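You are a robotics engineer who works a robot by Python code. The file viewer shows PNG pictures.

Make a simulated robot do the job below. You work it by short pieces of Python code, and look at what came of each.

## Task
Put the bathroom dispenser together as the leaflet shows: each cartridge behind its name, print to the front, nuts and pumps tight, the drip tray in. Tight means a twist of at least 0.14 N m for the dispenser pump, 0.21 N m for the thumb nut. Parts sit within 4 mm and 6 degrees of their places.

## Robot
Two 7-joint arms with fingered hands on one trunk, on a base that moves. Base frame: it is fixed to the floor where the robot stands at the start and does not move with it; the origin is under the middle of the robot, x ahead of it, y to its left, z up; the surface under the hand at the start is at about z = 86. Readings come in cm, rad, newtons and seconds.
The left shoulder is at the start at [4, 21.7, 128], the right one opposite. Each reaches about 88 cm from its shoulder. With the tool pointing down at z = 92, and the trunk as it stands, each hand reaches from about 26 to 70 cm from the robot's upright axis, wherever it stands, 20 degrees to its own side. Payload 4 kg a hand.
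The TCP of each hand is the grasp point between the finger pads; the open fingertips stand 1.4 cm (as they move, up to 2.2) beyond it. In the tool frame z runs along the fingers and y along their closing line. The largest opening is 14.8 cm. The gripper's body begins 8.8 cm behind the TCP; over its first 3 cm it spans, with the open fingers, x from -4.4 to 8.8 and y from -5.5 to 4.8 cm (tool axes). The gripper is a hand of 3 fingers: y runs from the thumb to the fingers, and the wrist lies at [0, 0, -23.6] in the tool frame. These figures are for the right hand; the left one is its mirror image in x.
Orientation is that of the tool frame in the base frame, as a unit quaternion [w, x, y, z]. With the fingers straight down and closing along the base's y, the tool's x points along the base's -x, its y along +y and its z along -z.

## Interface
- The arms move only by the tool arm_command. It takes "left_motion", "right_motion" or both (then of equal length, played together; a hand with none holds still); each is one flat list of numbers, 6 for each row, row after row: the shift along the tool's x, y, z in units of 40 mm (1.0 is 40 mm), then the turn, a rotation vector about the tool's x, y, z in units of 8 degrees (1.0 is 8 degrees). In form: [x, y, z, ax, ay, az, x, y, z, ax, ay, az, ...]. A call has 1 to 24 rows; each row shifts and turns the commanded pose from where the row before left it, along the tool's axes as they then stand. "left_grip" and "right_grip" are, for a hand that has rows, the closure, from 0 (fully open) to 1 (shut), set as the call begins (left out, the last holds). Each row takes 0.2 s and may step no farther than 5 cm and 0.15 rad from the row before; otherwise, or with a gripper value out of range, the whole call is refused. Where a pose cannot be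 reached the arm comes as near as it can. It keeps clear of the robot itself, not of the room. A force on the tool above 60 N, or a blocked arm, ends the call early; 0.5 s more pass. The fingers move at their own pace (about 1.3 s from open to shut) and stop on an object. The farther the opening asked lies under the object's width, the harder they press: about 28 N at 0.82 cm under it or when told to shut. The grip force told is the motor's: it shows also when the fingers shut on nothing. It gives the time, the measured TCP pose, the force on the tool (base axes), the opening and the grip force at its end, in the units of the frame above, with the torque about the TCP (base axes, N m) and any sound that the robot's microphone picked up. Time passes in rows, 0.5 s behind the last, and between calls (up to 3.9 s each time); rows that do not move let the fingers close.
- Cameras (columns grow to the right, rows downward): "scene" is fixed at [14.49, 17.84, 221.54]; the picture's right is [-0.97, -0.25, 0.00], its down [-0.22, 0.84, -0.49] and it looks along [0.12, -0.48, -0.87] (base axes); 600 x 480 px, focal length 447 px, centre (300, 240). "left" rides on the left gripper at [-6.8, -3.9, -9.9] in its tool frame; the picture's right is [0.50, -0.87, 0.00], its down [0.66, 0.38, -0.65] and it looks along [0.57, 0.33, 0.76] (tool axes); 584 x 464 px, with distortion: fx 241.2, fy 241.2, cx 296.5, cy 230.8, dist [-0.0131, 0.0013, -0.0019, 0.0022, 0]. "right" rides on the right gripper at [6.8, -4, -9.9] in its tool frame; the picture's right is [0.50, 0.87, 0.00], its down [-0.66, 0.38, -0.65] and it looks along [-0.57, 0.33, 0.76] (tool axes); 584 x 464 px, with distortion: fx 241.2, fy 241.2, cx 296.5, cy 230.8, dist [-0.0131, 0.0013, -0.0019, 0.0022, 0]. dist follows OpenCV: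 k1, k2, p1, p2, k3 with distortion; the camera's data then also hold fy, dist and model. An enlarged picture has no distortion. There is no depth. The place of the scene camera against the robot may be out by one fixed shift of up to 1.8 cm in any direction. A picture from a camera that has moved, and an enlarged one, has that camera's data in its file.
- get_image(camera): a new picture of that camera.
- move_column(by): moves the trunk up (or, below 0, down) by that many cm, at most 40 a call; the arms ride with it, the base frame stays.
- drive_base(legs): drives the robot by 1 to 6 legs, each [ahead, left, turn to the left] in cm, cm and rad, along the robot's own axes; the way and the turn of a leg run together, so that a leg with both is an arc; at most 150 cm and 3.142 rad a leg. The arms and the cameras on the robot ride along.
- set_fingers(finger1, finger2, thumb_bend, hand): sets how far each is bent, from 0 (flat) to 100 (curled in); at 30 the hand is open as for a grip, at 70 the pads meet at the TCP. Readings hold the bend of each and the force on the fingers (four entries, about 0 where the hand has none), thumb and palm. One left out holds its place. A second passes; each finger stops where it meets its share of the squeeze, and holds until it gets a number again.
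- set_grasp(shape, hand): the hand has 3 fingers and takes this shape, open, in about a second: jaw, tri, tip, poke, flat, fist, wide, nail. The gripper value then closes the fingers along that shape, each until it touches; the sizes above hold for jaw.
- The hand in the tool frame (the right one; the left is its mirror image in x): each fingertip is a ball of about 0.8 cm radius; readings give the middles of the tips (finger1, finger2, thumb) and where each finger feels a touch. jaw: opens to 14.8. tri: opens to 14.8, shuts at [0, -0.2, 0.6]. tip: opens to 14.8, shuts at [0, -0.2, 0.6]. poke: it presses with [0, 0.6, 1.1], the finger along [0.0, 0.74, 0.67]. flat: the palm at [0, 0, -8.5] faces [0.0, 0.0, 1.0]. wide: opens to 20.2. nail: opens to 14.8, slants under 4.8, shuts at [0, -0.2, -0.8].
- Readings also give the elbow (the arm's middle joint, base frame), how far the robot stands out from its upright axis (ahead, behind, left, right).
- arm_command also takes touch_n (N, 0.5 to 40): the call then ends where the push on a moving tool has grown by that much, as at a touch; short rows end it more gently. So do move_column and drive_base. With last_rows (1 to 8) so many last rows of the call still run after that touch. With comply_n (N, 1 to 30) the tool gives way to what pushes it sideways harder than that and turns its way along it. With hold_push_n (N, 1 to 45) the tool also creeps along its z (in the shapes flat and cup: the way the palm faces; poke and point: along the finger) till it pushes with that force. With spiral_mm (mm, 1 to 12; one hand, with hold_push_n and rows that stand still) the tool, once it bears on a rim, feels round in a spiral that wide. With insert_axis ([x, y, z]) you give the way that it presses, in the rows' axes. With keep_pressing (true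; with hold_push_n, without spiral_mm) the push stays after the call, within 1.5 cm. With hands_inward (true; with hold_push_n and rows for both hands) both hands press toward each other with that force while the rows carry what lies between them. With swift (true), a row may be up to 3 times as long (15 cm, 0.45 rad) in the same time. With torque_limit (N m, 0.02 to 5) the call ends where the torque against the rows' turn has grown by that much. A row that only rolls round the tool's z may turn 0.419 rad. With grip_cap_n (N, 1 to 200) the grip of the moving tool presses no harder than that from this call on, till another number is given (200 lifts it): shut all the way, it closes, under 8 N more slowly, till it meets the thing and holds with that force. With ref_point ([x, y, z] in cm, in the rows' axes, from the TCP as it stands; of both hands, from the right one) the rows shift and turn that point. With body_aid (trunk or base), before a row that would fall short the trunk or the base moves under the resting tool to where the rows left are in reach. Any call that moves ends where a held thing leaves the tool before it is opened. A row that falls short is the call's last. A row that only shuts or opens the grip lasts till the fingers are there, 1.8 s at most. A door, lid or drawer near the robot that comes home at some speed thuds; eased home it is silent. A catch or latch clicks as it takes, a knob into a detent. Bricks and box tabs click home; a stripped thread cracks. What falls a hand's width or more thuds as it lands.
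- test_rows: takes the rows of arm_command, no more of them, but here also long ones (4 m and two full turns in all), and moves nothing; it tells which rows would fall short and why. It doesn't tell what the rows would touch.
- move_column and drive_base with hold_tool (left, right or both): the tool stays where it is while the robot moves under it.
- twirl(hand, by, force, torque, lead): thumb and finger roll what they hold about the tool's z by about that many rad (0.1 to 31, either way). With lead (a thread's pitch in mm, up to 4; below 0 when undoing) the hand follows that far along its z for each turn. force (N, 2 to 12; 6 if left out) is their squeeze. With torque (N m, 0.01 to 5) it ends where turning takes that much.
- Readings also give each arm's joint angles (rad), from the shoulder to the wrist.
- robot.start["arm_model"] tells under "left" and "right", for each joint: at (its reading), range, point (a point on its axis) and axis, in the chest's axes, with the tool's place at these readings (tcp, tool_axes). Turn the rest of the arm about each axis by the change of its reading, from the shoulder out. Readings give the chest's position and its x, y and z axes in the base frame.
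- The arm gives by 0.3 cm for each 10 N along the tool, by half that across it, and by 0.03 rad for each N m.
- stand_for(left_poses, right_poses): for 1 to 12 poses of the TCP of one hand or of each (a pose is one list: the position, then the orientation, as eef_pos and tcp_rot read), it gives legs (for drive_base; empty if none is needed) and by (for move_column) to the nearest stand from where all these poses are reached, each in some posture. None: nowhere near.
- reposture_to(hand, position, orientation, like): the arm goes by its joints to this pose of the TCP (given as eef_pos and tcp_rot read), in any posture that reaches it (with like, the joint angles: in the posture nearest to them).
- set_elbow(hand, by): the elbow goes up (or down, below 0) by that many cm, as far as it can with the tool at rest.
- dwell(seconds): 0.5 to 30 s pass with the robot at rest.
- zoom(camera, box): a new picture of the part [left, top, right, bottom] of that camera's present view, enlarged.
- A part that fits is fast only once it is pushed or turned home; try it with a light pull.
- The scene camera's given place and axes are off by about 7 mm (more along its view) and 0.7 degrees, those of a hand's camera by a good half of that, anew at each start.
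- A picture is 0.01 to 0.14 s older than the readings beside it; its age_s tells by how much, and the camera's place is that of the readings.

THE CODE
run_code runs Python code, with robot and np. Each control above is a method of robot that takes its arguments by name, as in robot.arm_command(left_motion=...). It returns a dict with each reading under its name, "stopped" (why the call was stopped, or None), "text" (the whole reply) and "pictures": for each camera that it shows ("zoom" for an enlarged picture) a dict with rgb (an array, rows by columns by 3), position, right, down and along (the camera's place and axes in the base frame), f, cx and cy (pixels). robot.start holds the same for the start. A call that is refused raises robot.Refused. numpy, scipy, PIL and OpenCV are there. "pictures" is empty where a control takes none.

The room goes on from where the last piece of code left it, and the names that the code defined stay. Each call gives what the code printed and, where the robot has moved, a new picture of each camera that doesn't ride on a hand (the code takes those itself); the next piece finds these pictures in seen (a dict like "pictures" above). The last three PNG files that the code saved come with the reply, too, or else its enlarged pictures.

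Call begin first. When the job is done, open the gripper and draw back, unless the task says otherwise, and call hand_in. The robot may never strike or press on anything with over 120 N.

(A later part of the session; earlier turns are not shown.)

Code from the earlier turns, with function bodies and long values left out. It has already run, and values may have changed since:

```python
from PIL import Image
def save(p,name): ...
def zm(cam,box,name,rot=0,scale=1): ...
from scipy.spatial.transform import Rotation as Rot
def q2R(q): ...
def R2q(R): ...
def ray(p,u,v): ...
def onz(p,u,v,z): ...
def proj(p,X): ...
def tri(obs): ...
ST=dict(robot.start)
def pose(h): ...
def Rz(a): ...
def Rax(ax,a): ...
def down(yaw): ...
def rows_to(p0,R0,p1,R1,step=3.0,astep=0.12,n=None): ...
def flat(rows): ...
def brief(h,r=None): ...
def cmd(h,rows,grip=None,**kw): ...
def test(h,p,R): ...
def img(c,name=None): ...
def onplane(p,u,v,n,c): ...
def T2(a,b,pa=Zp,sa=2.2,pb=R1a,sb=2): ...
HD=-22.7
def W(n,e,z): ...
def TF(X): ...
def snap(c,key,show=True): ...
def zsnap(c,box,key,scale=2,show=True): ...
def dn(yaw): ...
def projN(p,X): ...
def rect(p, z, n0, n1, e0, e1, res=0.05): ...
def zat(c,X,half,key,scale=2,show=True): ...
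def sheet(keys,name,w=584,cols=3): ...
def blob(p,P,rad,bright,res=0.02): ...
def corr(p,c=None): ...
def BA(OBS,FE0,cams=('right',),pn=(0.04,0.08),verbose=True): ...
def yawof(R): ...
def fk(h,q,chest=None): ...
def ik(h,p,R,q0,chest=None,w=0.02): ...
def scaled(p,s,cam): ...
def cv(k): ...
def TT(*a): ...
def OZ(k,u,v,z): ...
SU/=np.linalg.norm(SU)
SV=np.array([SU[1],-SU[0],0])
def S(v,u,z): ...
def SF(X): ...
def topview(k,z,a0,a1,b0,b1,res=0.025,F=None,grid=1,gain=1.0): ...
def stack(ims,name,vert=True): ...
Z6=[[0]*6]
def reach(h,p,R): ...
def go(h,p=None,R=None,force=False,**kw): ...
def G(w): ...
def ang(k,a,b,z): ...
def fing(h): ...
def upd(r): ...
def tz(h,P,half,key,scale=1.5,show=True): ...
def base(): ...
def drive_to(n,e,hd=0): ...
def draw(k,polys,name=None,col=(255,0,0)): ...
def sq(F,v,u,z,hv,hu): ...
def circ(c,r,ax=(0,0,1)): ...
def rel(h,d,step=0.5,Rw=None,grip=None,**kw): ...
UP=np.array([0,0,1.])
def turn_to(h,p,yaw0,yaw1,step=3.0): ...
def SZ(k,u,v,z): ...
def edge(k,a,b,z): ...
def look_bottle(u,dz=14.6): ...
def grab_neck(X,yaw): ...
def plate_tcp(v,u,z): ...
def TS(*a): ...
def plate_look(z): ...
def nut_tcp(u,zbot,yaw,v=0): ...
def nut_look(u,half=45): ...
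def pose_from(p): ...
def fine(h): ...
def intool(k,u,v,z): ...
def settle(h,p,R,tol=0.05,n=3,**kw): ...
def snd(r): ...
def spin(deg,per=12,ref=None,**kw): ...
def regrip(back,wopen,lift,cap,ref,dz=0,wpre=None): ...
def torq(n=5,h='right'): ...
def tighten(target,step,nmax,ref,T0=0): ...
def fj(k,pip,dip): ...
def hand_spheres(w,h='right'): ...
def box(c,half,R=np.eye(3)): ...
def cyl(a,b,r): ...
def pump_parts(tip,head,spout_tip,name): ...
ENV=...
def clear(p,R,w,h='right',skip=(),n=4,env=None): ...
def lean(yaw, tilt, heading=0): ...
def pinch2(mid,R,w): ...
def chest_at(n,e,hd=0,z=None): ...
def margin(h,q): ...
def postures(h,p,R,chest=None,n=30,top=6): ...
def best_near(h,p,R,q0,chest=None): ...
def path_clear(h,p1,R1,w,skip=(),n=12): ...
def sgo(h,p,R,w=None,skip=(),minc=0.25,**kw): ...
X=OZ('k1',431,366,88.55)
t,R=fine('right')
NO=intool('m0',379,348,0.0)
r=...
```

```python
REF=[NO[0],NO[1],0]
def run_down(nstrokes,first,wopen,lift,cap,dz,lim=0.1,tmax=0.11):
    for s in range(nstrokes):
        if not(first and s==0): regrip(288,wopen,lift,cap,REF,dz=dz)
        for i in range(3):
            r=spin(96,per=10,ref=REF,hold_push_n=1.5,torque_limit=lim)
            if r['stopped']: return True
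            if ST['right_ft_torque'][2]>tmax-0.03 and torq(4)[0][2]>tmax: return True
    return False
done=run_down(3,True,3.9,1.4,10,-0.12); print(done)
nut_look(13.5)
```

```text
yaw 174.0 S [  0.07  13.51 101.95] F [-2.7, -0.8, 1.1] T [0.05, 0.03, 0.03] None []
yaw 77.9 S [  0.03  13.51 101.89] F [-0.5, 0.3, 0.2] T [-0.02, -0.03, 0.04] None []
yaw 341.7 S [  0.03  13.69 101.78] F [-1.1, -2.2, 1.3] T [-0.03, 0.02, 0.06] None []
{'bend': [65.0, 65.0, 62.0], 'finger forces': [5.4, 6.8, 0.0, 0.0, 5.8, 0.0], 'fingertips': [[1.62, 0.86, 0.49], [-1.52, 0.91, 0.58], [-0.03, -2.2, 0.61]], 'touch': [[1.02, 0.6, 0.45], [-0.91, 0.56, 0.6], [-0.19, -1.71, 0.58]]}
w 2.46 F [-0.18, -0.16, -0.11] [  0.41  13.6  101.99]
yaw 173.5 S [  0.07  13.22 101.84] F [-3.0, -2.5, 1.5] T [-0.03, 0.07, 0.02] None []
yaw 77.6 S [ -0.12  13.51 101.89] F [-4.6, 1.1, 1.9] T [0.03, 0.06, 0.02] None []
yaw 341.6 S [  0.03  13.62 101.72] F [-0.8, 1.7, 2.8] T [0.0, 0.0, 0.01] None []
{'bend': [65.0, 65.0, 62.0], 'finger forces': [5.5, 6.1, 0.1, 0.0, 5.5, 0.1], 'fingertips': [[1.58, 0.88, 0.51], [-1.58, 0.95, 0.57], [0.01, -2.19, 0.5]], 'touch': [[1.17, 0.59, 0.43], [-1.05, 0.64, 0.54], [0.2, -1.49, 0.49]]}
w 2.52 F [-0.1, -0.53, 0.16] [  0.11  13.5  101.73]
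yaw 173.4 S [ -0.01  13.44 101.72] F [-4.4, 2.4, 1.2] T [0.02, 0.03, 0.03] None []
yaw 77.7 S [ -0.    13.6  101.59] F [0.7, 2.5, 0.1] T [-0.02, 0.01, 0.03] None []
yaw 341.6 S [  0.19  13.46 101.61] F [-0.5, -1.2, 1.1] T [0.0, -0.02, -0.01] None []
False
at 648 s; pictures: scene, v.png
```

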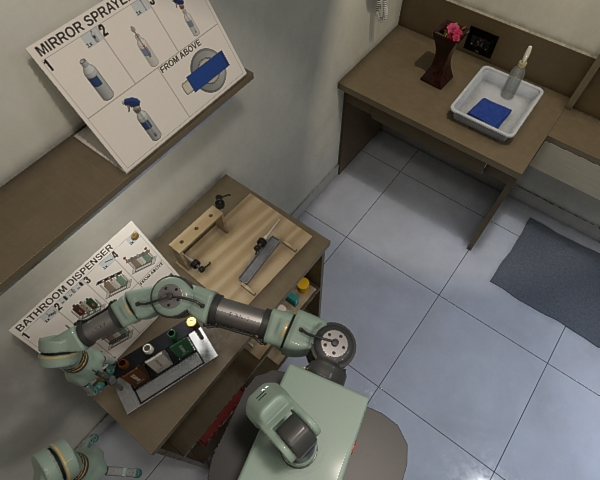

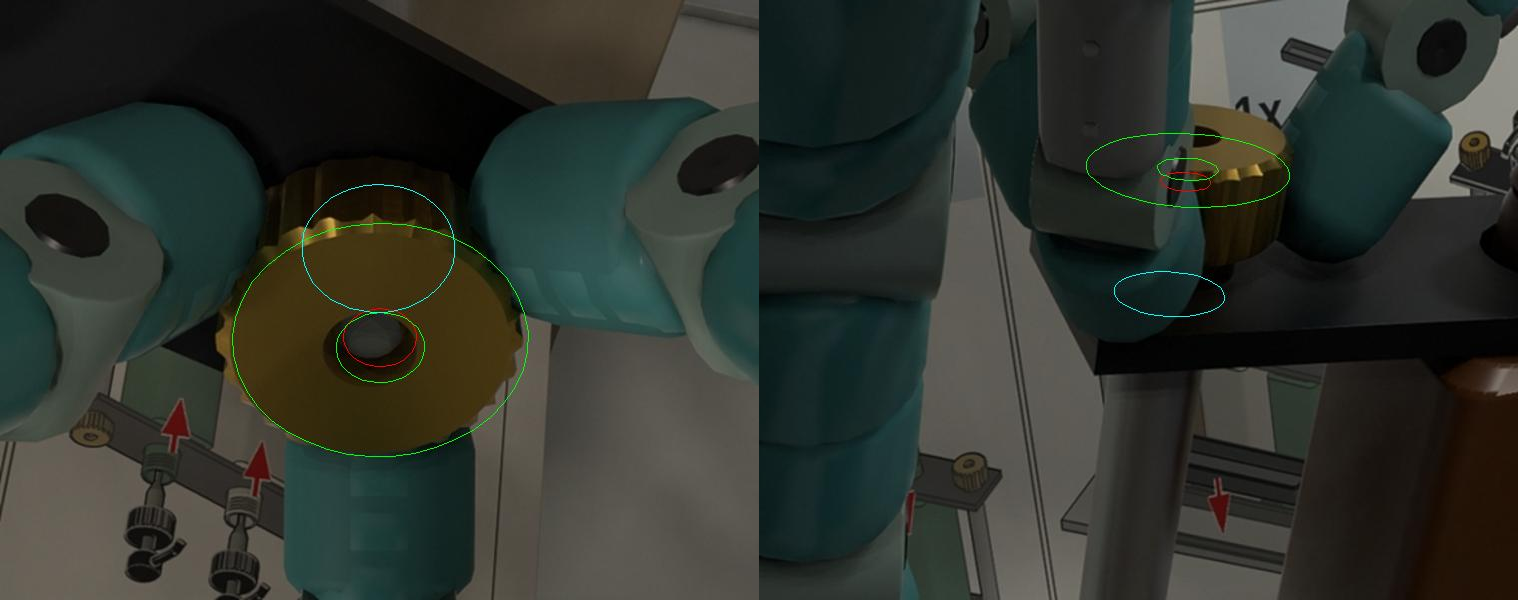

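```python
done=run_down(2,False,3.9,1.4,10,-0.2); print(done)
y=yawof(pose('right')[1]); y=(y+60)%360-60; print(y)
if done:
    regrip(max(10,min(120,260-y)),3.9,1.4,25,REF,dz=-0.15)
    tighten(0.30,4,22,REF)
fing('right'); nut_look(13.5)
```

```text
{'bend': [65.0, 65.0, 63.0], 'finger forces': [6.7, 5.5, 0.1, 0.1, 6.9, 0.0], 'fingertips': [[1.48, 0.92, 0.62], [-1.57, 0.85, 0.52], [0.08, -1.98, 0.56]], 'touch': [[1.1, 0.52, 0.62], [-1.12, 0.45, 0.48], [-0.04, -1.44, 0.58]]}
w 2.26 F [0.07, 0.05, 0.28] [  0.14  13.6  101.71]
yaw 173.5 S [  0.06  13.38 101.73] F [-1.1, -2.0, 3.0] T [-0.03, 0.01, 0.04] None []
yaw 77.5 S [ -0.09  13.48 101.66] F [-3.2, -1.6, 1.1] T [-0.04, 0.01, 0.01] None []
yaw 348.5 S [ -0.1   13.59 101.68] F [-1.4, 0.6, 1.8] T [0.03, -0.05, 0.11] stopped in row 10 (right hand): the torque grew by the amount asked; the commanded pose is now the measured one []
True
-11.489018794827246
{'bend': [65.0, 65.0, 63.0], 'finger forces': [15.1, 14.9, 0.0, 0.1, 13.7, 0.1], 'fingertips': [[1.62, 0.98, 0.47], [-1.47, 0.85, 0.64], [-0.05, -1.84, 0.42]], 'touch': [[1.24, 0.68, 0.51], [-1.02, 0.67, 0.6], [0.21, -1.5, 0.56]]}
w 2.38 F [-0.22, 0.37, 0.02] [ -0.03  13.56 101.74]
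0 yaw 104.8 Tz 0.083 [ 1.42  2.81 -0.17] [] None
1 yaw 100.8 Tz 0.120 [ 1.25  2.29 -0.05] [] None
2 yaw 96.9 Tz 0.183 [2.15 1.07 0.07] [] None
3 yaw 92.9 Tz 0.230 [ 2.69 -1.03 -0.16] [] None
4 yaw 89.0 Tz 0.257 [ 2.93 -1.17  0.04] [] None
5 yaw 85.0 Tz 0.253 [ 2.12 -1.65 -0.33] [] None
6 yaw 81.1 Tz 0.275 [ 1.92 -1.51  0.41] [] None
7 yaw 77.1 Tz 0.288 [ 0.25 -2.02  0.76] [] None
8 yaw 73.3 Tz 0.300 [ 2.2  -1.37  0.07] [] None
{'bend': [65.0, 65.0, 63.0], 'finger forces': [23.1, 29.6, 0.0, 0.0, 19.3, 0.1], 'fingertips': [[1.54, 0.94, 0.48], [-1.49, 0.97, 0.63], [-0.04, -1.82, 0.55]], 'touch': [[1.06, 0.77, 0.47], [-1.14, 0.74, 0.52], [-0.04, -1.34, 0.51]]}
at 702 s; pictures: scene, v.png
```

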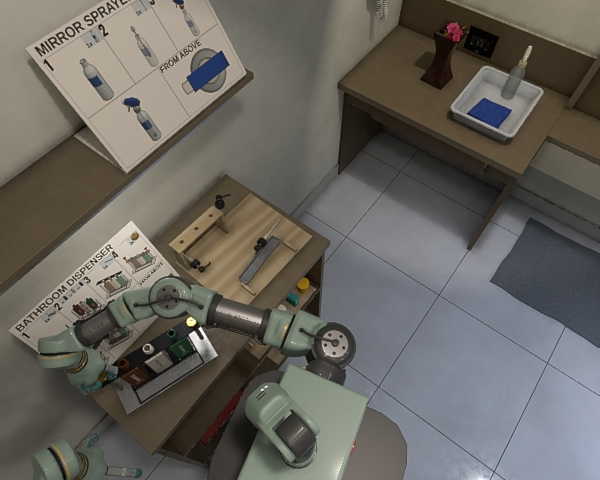

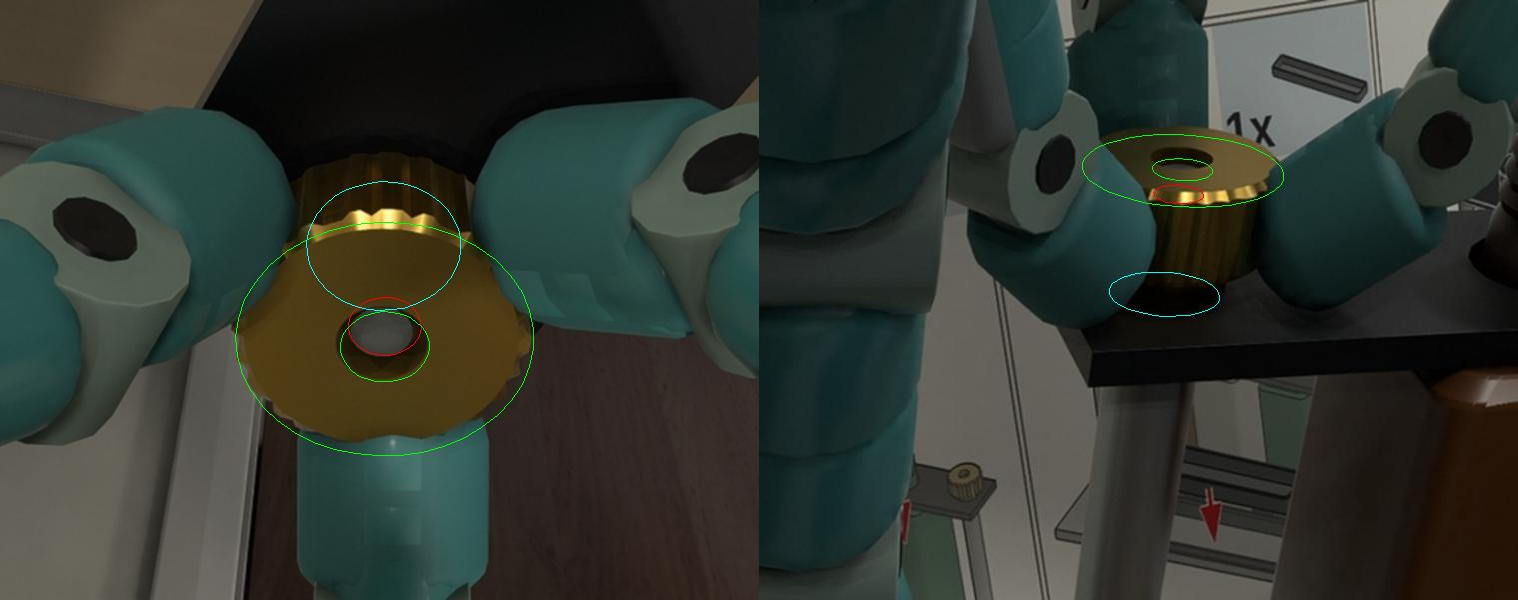

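```python
cmd('right',Z6*3,G(3.9))
rel('right',UP*8,step=1.2)
go('left',W(37,48,113),dn(200))
sgo('right',W(56,8,113),dn(30),grip=G(5))
r=upd(robot.drive_base(legs=[[0,0,float(np.radians(10-base()[2]))]]))
drive_to(11.5,-8,10)
print(TF(pose('right')[0]),TF(pose('left')[0]))
sgo('right',W(70,-31,107),dn(-10))
zat('right',W(79.6,-28,99),90,'k1',1.5)
sgo('right',W(74,-35,107),dn(40))
zat('right',W(79.6,-28,99),90,'k2',1.5)
```

```text
right S [ -0.04  13.61 109.69] T [ 66.17  33.42 109.69] moved [0.04 0.09 7.9 ] F [0.1, 0.1, 0.1] stop None
left p [ 52.57  29.99 113.13] z [ 0.  0. -1.] y [-0.05 -1.   -0.  ] F [-0.2, 0.3, 0.1] T [0.02, -0.04, 0.02] w 14.81 gf 0.1 stop None
   err [-0.09 -0.01  0.13] deg 0.33
clear (4.22, 'shelf', 'wrist', 0.0)
right p [ 54.44 -14.28 113.02] z [ 0.01  0.   -1.  ] y [-0.12  0.99  0.  ] F [0.6, -0.2, -0.2] T [-0.01, -0.02, 0.0] w 4.91 gf 0.1 stop None
   err [-0.31 -0.05  0.02] deg 0.59
base [11.1  -8.96 10.32] None [49.3, 27.6, 56.2, 51.4]
[ 57.61 -20.27 112.96] [ 41.43  21.08 113.13]
clear (3.37, 'shelf', 'wrist', 1.0)
right p [ 52.65 -55.3  107.09] z [-0. -0. -1.] y [ 0.54  0.84 -0.  ] F [-0.3, -0.4, -0.6] T [-0.01, -0.01, 0.04] w 4.91 gf 0.1 stop None
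   err [0.04 0.31 0.09] deg 0.27
clear (1.89, 'shelf', 'wrist', 1.0)
right p [ 54.92 -61.04 106.88] z [-0.    0.01 -1.  ] y [-0.29  0.96  0.01] F [1.4, -0.3, -0.4] T [-0.01, 0.02, 0.0] w 4.91 gf 0.0 stop None
   err [ 0.16 -0.19 -0.12] deg 0.44
at 718 s; pictures: scene, k1.png, k2.png
```

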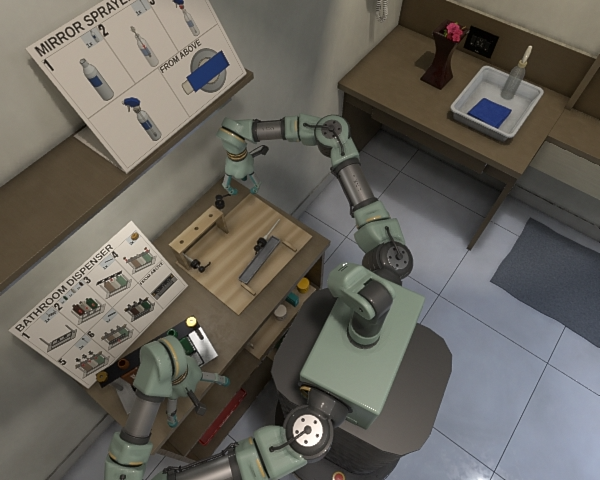

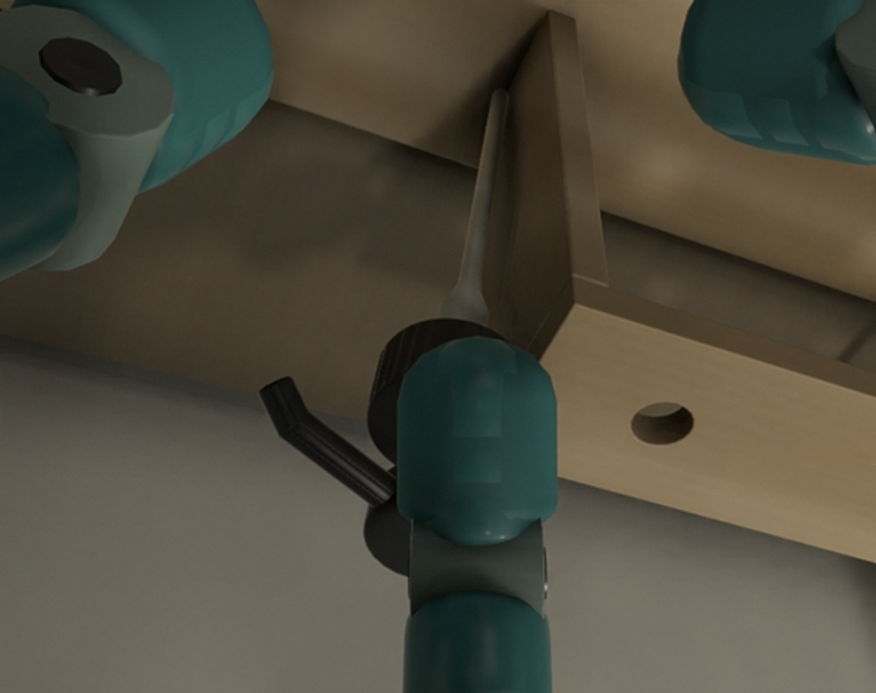

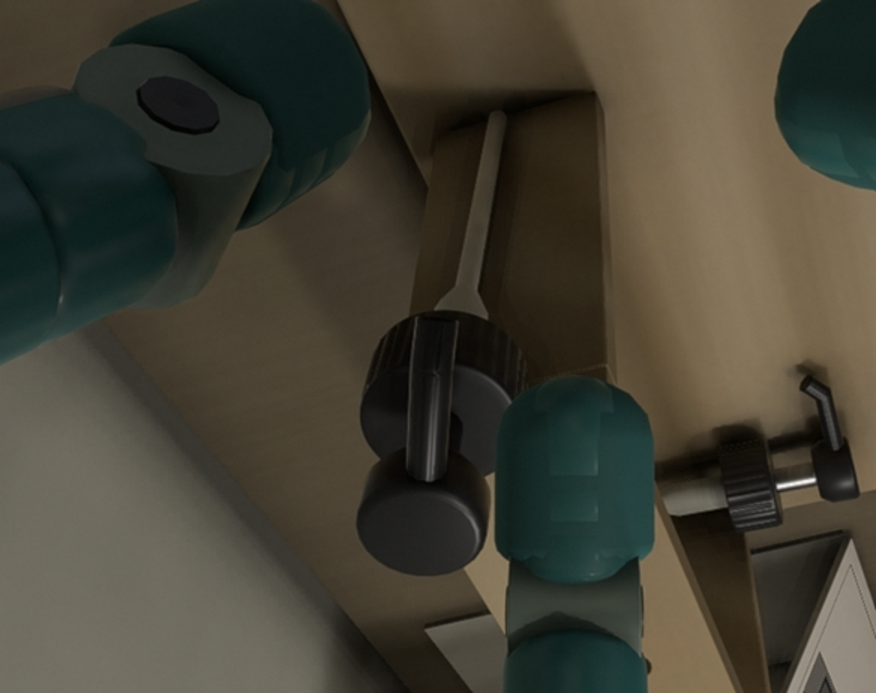

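```python
ht=TT(('k2',421,525),('c2',216,728),('c4',216,722),('b1',570,786)); tp=TT(('k2',497,114),('k1',500,93)); sp=TT(('k1',276,385),('k2',436,320)); print(ht,tp,sp)
HT=W(*ht[0]); TP=W(*tp[0]); aA=(TP-HT)/np.linalg.norm(TP-HT); print(aA,np.linalg.norm(TP-HT))
def align_z(R,z):
    c=np.cross(R[:,2],z); return Rot.from_rotvec(c/np.linalg.norm(c)*np.arcsin(np.linalg.norm(c))).as_matrix()@R
RA=align_z(dn(30),aA); pA=HT+aA*0.0
for s in [0,1,2,3]: print(s,clear(pA-aA*s,RA,3.8))
sgo('right',pA-aA*3.0,RA,grip=G(4.0),step=1.5); settle('right',pA-aA*2.2,RA,n=1)
zat('right',HT,90,'k1',1.5,False); draw('k1',[circ(HT,1.0,aA),[HT,TP]])
```

```text
(array([ 79.58, -28.21, 103.57]), array([0.05, 0.03, 0.01, 0.05])) (array([ 79.53, -26.63,  87.47]), array([0.11, 0.11])) (array([ 77.77, -31.62, 102.62]), array([0.08, 0.08]))
[ 0.04  0.09 -1.  ] 16.170734642505405
0 [(0.77, 'Ahead', 'f1_0tip'), (1.17, 'Aspout', 'f2_0tip'), (1.57, 'Acollar', 'f1_0tip'), (1.58, 'Astem', 'f1_0tip')]
1 [(0.82, 'Ahead', 'f1_0tip'), (1.37, 'Aspout', 'f2_0tip'), (1.99, 'Aspout2', 'f2_0tip'), (1.99, 'Astem', 'f1_0tip')]
2 [(1.28, 'Ahead', 'f1_0tip'), (1.91, 'Aspout', 'f2_0tip'), (2.48, 'Aspout2', 'f2_0tip'), (2.65, 'Astem', 'f1_0tip')]
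3 [(2.04, 'Ahead', 'f1_0tip'), (2.36, 'shelf', 'wrist'), (2.64, 'Aspout', 'f2_0tip'), (3.14, 'Aspout2', 'f2_0tip')]
clear (1.75, 'Ahead', 'f1_0tip', 0.73)
right p [ 62.28 -56.86 106.83] z [ 0.04  0.09 -1.  ] y [-0.14  0.99  0.08] F [0.9, -0.6, 0.0] T [-0.03, -0.01, 0.0] w 3.98 gf 0.0 stop None
   err [-0.14  0.15  0.28] deg 0.52
settled 1 T [ 79.84 -28.46 105.58] S [ 32.35 -40.86 105.58] err [ 0.22 -0.13 -0.18] deg 0.32 None
at 720 s; pictures: scene, k1.png
```

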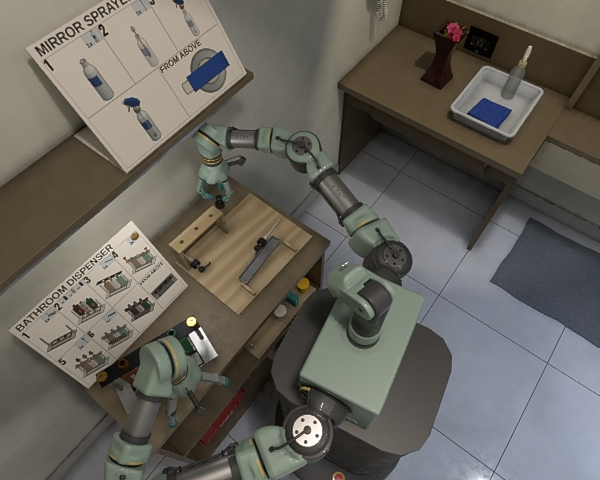

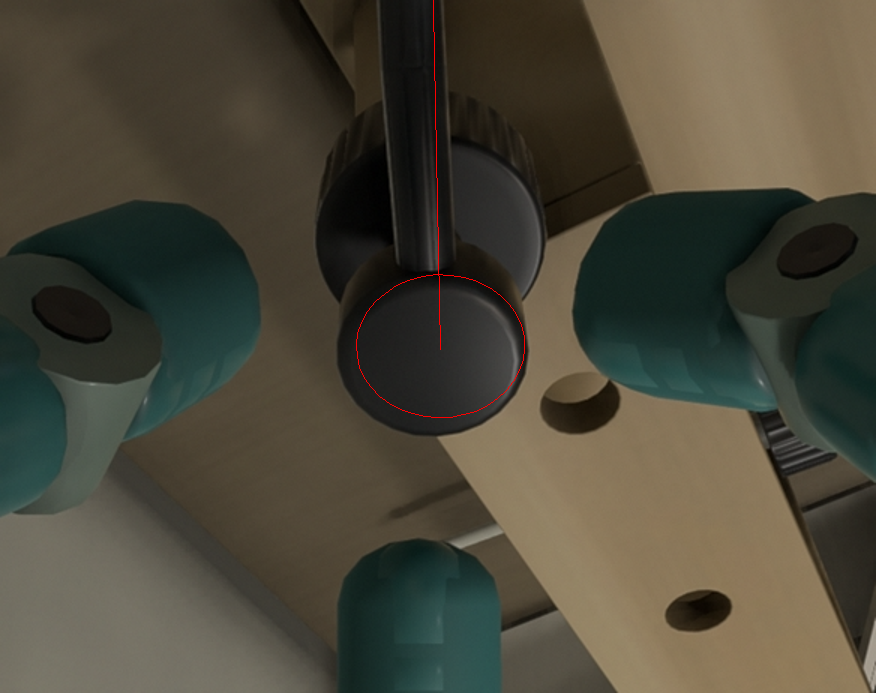

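```python
t,R=fine('right'); zt=(HT-t)@R[:,2]; c=intool('k1',433,356,zt); print(c)
r=rel('right',R@np.array([c[0],c[1]+0.06,0]))
r=rel('right',R@np.array([0,0,c[2]-0.08]),step=0.3,touch_n=1.5)
zat('right',HT,90,'k1',1.2,False)
cmd('right',Z6*4,1.0,grip_cap_n=12); fing('right'); brief('right'); print(ST['right_mean force'])
zat('right',HT,90,'k2',1.2,False); sheet(['k1','k2'],'s.png',700,2)
```

```text
[0.07 0.15 2.02]
right S [ 31.99 -40.78 105.63] T [ 79.52 -28.27 105.63] moved [-0.22  0.3   0.05] F [-0.3, 0.4, -0.6] stop None
right S [ 31.93 -40.74 103.72] T [ 79.47 -28.22 103.72] moved [-0.02  0.07 -1.91] F [0.1, 0.7, 0.0] stop None
{'bend': [65.0, 66.0, 65.0], 'finger forces': [9.3, 8.1, 0.0, 0.0, 9.2, 0.0], 'fingertips': [[1.45, 0.84, 0.54], [-1.47, 0.95, 0.49], [-0.01, -1.48, 0.47]], 'touch': [[1.13, 0.63, 0.63], [-0.97, 0.56, 0.61], [0.16, -1.02, 0.65]]}
right p [ 62.42 -56.7  103.72] z [ 0.03  0.09 -1.  ] y [-0.13  0.99  0.08] F [0.1, 0.0, 0.2] T [-0.03, -0.01, 0.02] w 1.93 gf 11.2 stop None
[-0.19, -0.3, 0.1]
at 725 s; pictures: scene, s.png
```

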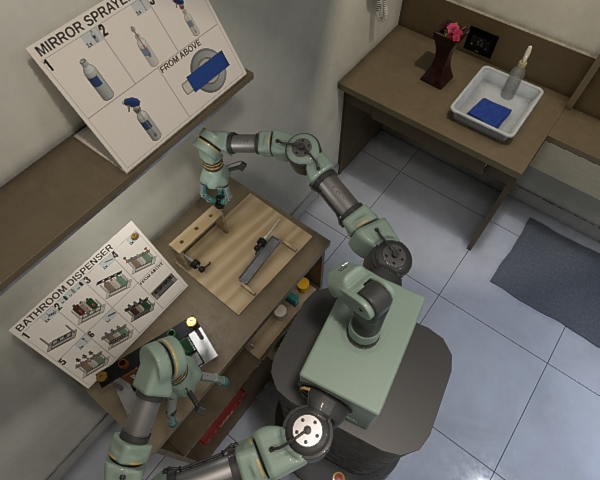

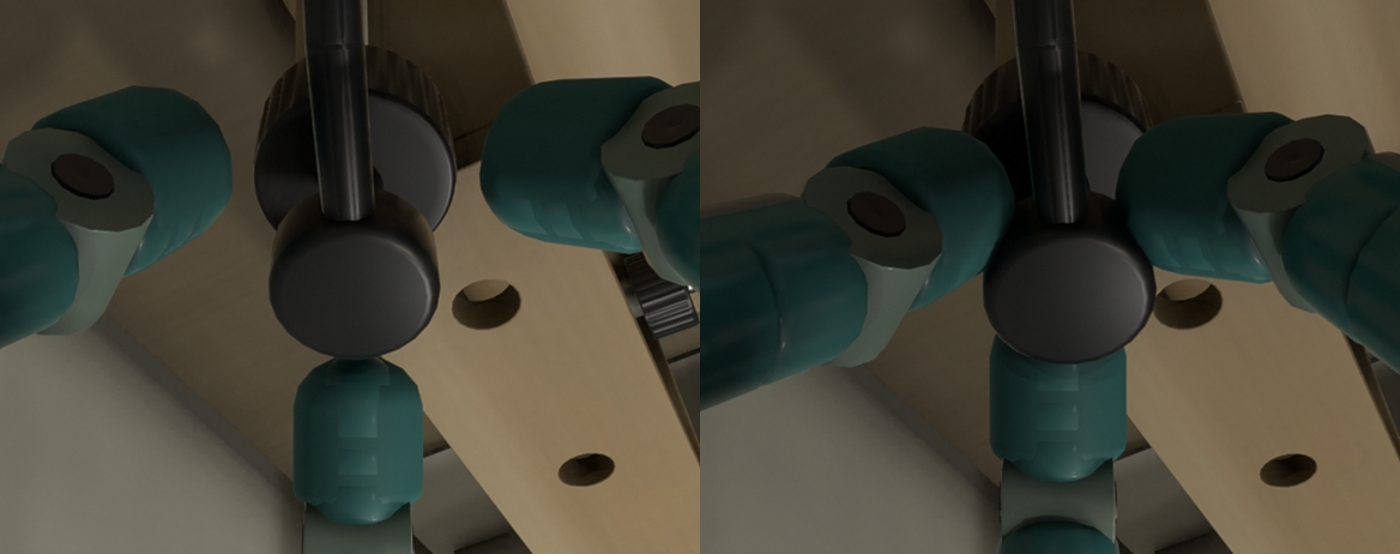

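```python
r=rel('right',W(0,-1.0,1.5),step=0.25,touch_n=4)
assert not r['stopped']
r=rel('right',W(-1,-3,1.0),step=0.7,touch_n=4)
assert not r['stopped']
sgo('right',W(72,-33,107),dn(30),skip=('A',),step=1.5)
sgo('right',W(68,-33,108),dn(30),skip=('A',),step=1.5)
for k in [k for k in ENV if k.startswith('A')]: ENV.pop(k)
sgo('right',W(62,-30,121),dn(30),step=2)
upd(robot.dwell(seconds=1)); print(ST['right_mean force']); fing('right')
snap('right','m0'); zsnap('scene',[220,160,320,260],'k2',1.3)
```

```text
right S [ 32.37 -41.6  105.21] T [ 79.63 -29.17 105.21] moved [-0.22 -0.94  1.49] F [-0.5, -0.2, -0.1] stop None
right S [ 32.25 -44.77 105.98] T [ 78.52 -32.14 105.98] moved [-2.17 -2.31  0.77] F [0.0, 0.9, -0.3] stop None
clear (2.21, 'shelf', 'wrist', 0.73)
right p [ 53.76 -58.13 107.05] z [ 0.    0.01 -1.  ] y [-0.13  0.99  0.01] F [0.6, 0.0, -1.2] T [-0.01, -0.02, 0.0] w 1.92 gf 12.5 stop None
   err [0.07 0.1  0.05] deg 0.59
clear (2.35, 'shelf', 'wrist', 0.0)
right p [ 49.75 -56.74 107.95] z [ 0.  0. -1.] y [-0.13  0.99 -0.  ] F [-0.2, 0.5, -0.5] T [0.01, 0.0, -0.01] w 1.92 gf 11.9 stop None
   err [-0.25 -0.05 -0.05] deg 0.12
clear (3.6, 'shelf', 'wrist', 0.18)
right p [ 45.8  -51.57 121.01] z [ 0.   -0.01 -1.  ] y [-0.13  0.99 -0.01] F [-0.4, 0.0, -0.1] T [0.03, 0.01, -0.02] w 1.89 gf 11.9 stop None
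   err [0.18 0.03 0.01] deg 0.48
[-0.05, -0.19, -0.13]
{'bend': [65.0, 66.0, 65.0], 'finger forces': [10.9, 9.3, 0.0, 0.0, 10.4, 0.0], 'fingertips': [[1.52, 0.77, 0.67], [-1.42, 0.77, 0.49], [0.0, -1.59, 0.47]], 'touch': [[1.02, 0.56, 0.6], [-0.84, 0.59, 0.62], [0.04, -1.01, 0.64]]}
at 735 s; pictures: scene, m0.png, k2.png
```

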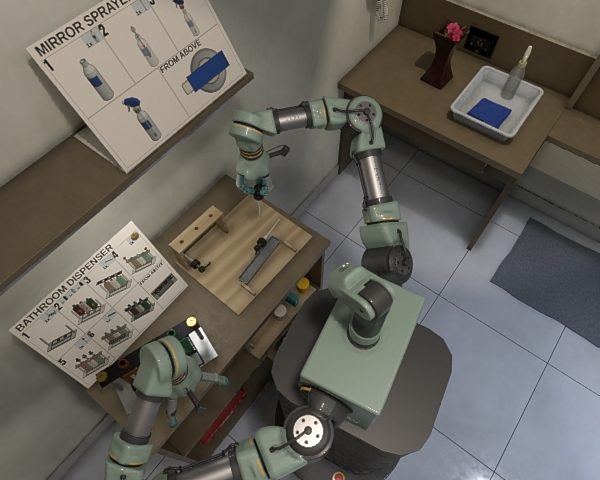

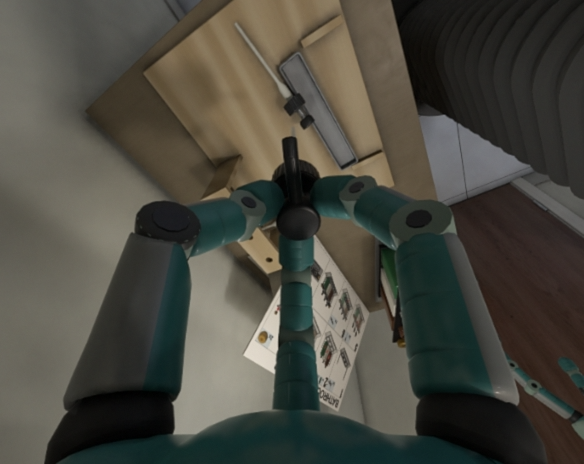

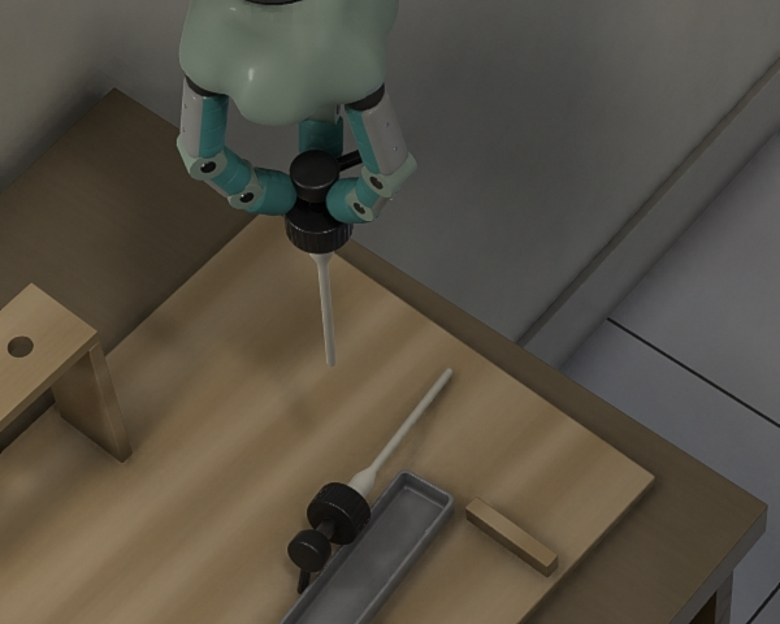

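```python
go('right',W(57,-22,121),dn(30))
drive_to(11,14,8)
sgo('right',S(0,0,120),dn(30))
go('left',W(48,36,106),dn(185))
def pump_look(u,z,half=70):
    ov=[circ(S(0,u,102.1),0.9),([S(0,u,102.1),S(0,u,120)],(0,255,0))]
    zat('right',S(0,u,z),60,'vright',1.3,False); draw('vright',ov,'_a.jpg')
    zat('left',S(0,u,z),half,'vleft',1.3,False); draw('vleft',ov,'_b.jpg')
    stack([Image.open('_a.jpg'),Image.open('_b.jpg').rotate(180)],'v.png',False)
    zat('scene',S(0,u,z+2),40,'vscene',1.3,False); draw('vscene',ov)
pump_look(0,104)
```

```text
right p [ 44.02 -42.33 120.99] z [ 0.  0. -1.] y [-0.13  0.99  0.  ] F [-0.3, 0.1, -0.5] T [-0.01, 0.0, -0.01] w 1.93 gf 11.8 stop None
   err [-0.07 -0.04 -0.01] deg 0.08
base [12.02 14.32  7.86] None [48.2, 27.6, 56.3, 51.8]
clear (7.27, 'shelf', 'wrist', 1.0)
right p [ 65.07  -4.8  119.94] z [ 0. -0. -1.] y [-0.13  0.99 -0.  ] F [0.1, 0.3, 0.4] T [-0.04, 0.0, -0.02] w 1.93 gf 11.8 stop None
   err [ 0.03  0.2  -0.06] deg 0.18
left p [ 58.36  14.89 106.16] z [-0.  0. -1.] y [-0.3  -0.95  0.  ] F [0.6, 0.2, 0.0] T [0.01, 0.0, -0.01] w 14.81 gf 0.1 stop None
   err [0.19 0.2  0.16] deg 0.36
at 743 s; pictures: scene, v.png, vscene.png
```

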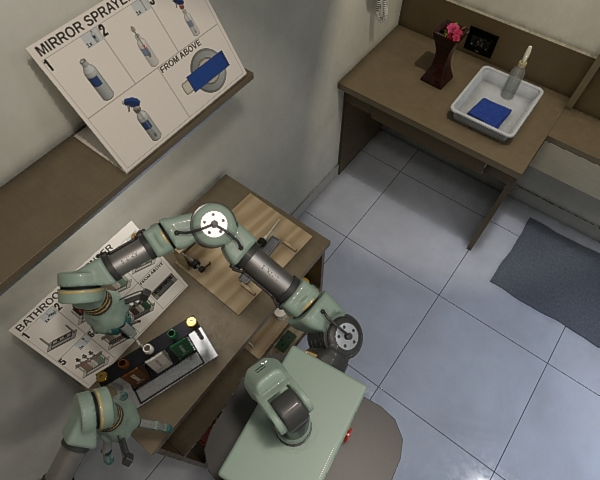

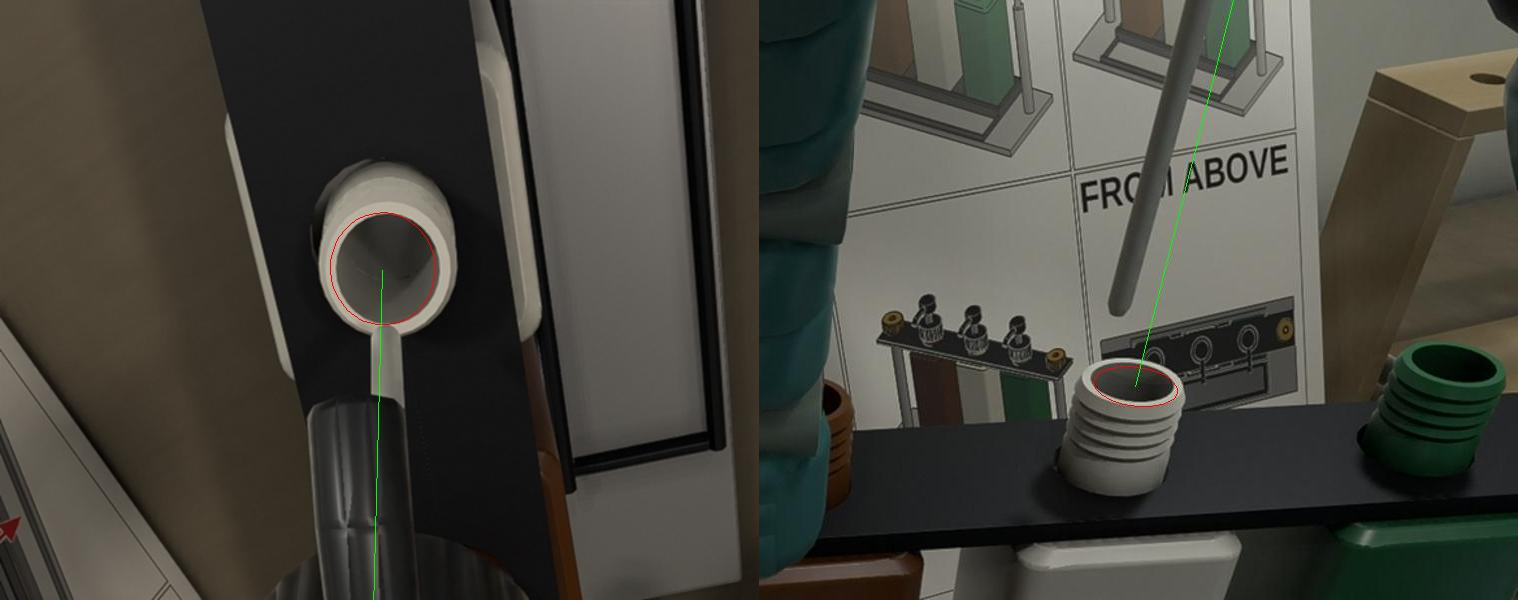

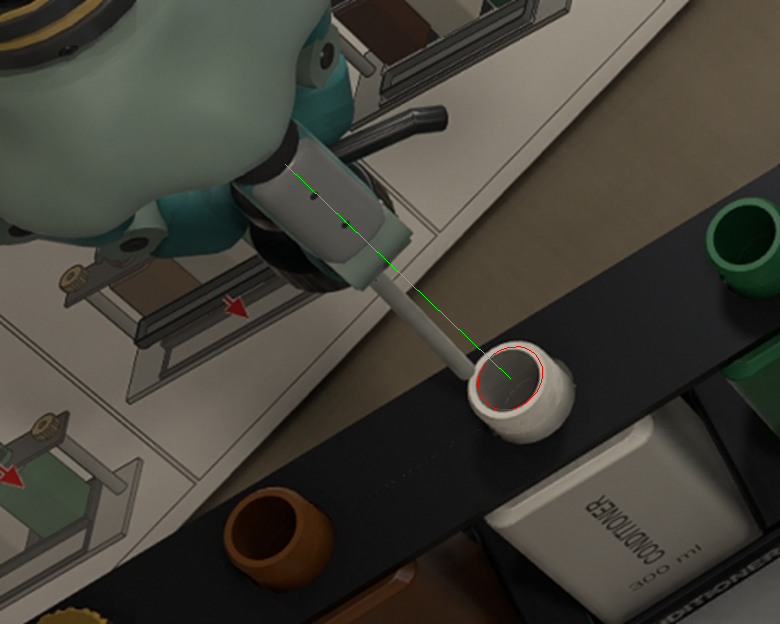

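```python
tip,er=TS(('vright',386,333),('vleft',398,292),('vscene',468,374)); print(tip,er)
t,R=fine('right'); print(SF(t)); a=S(*tip)-t; print(np.linalg.norm(a)); a/=np.linalg.norm(a)
c=np.cross(a,-UP); Rw=Rot.from_rotvec(c).as_matrix(); print(np.degrees(np.linalg.norm(c)))
d=S(0,0,t[2]-0.5)-t; rel('right',d,Rw=Rw)
pump_look(0,104)
```

```text
[  0.07   0.66 103.75] [0.12 0.09 0.06]
[ -0.17   0.26 119.88]
16.134073875322564
1.6430420948290008
right S [  0.03   0.05 119.43] T [ 61.98  20.52 119.43] moved [ 0.01 -0.3  -0.45] F [-0.4, -0.9, -0.7] stop None
at 744 s; pictures: scene, v.png, vscene.png
```

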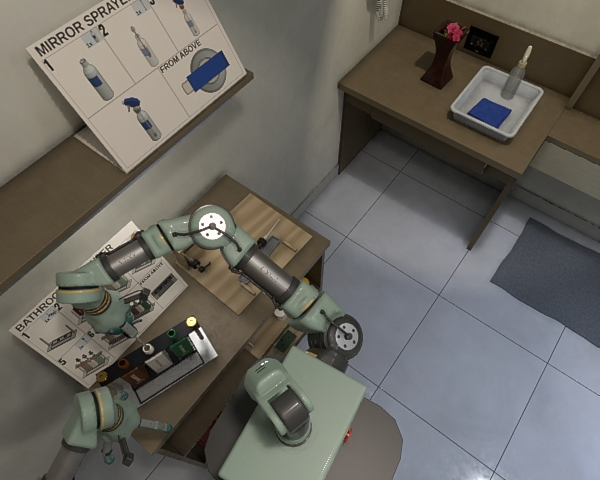

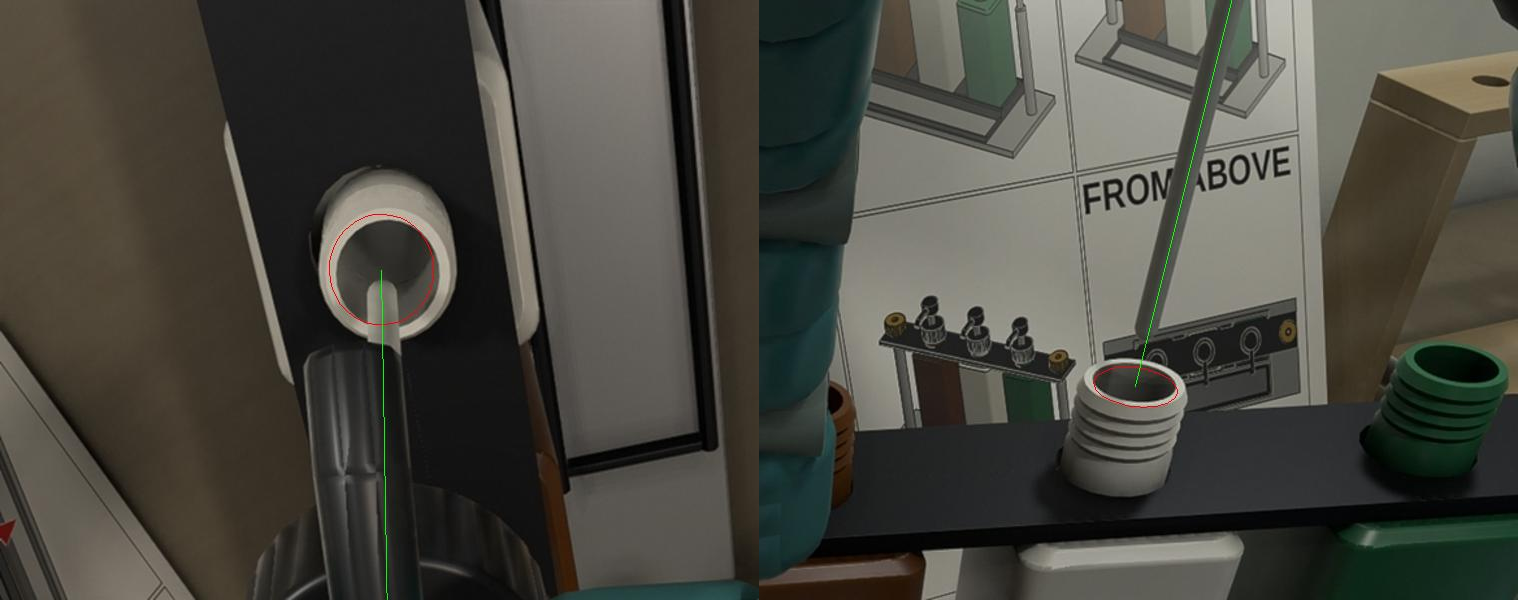

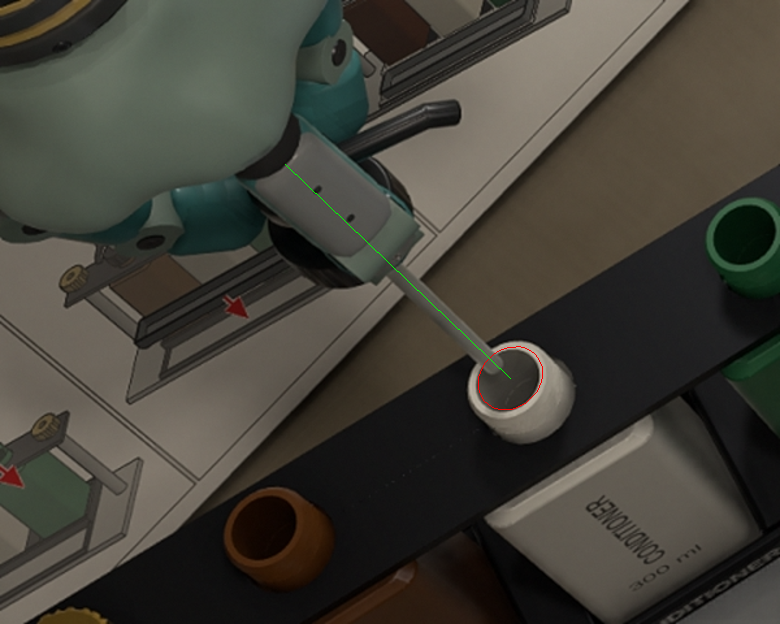

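```python
r=rel('right',-SV*0.08-UP*12.2,step=0.8,touch_n=2)
go('left',W(48,36,101),dn(185))
pump_look(0,103,55)
```

```text
right S [ -0.06  -0.04 107.28] T [ 61.87  20.46 107.28] moved [ -0.13  -0.01 -12.15] F [-0.3, -0.3, -1.0] stop None
left p [ 58.17  14.67 100.96] z [ 0. -0. -1.] y [-0.31 -0.95 -0.  ] F [-0.1, 0.1, -1.3] T [0.0, 0.02, -0.02] w 14.81 gf 0.0 stop None
   err [-0.   -0.02 -0.04] deg 0.17
at 750 s; pictures: scene, v.png, vscene.png
```

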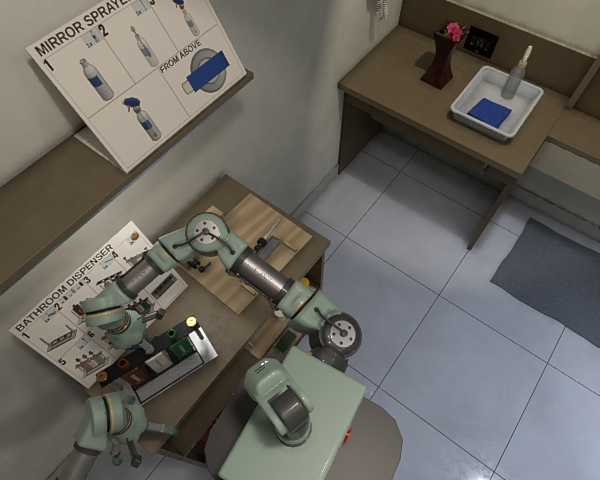

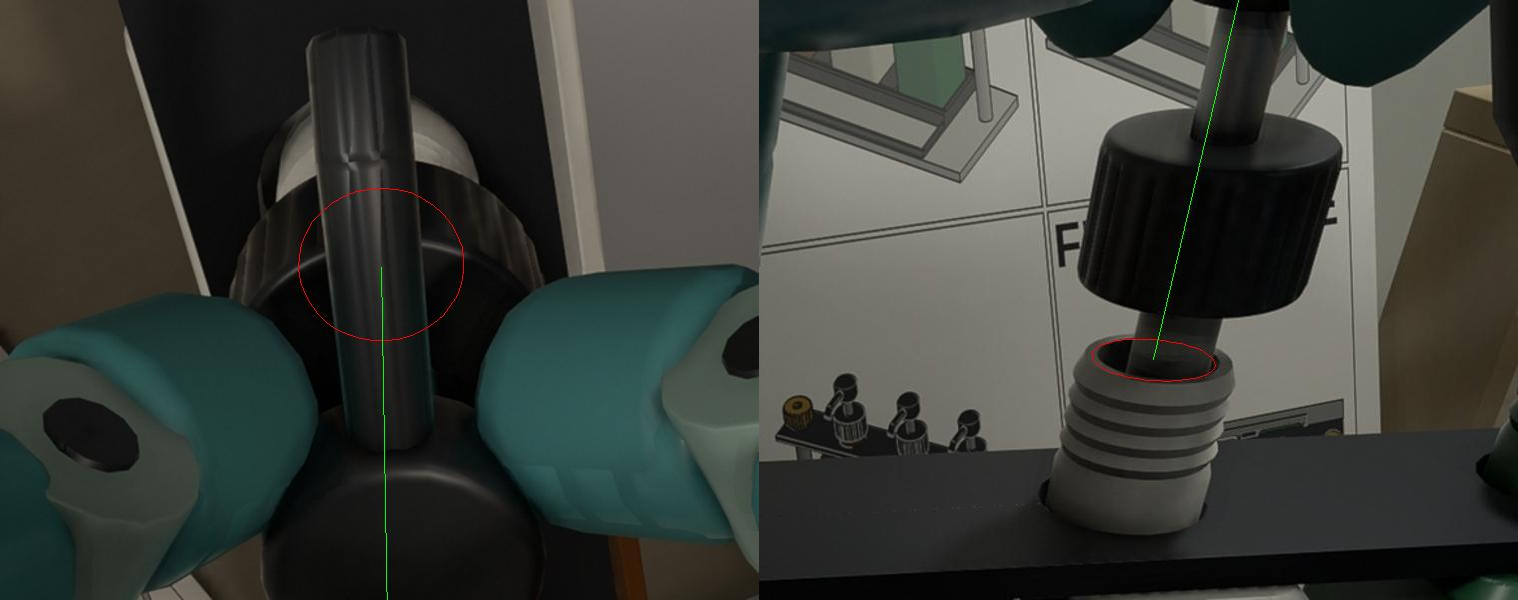

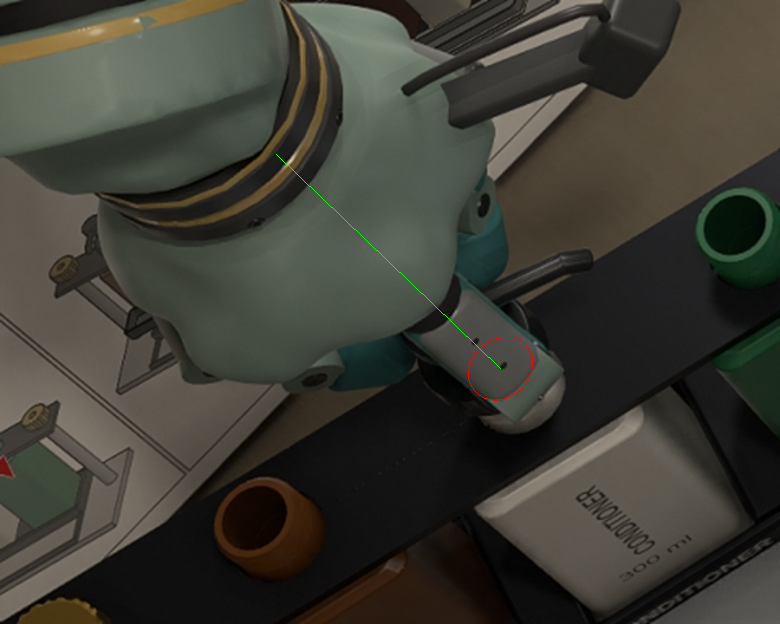

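```python
rel('right',SU*0.22+SV*0.1)
r=rel('right',-UP*2.2,step=0.12,touch_n=2)
upd(robot.dwell(seconds=0.6)); print(ST['right_mean force'],SF(fine('right')[0]))
pump_look(0,103,55)
```

```text
right S [  0.2    0.1  107.37] T [ 62.16  20.52 107.37] moved [ 0.31 -0.08  0.08] F [0.2, 0.4, -1.3] stop None
right S [  0.05   0.08 105.46] T [ 62.01  20.54 105.46] moved [-0.13  0.08 -1.91] F [0.1, -0.3, -1.5] stop stopped in row 17 (right hand): the force on the tool changed by as much as was asked; the commanded pose now lies on the row's line, as far along as the tool got
[0.52, -0.5, -1.89] [  0.17   0.06 105.54]
at 756 s; pictures: scene, v.png, vscene.png
```

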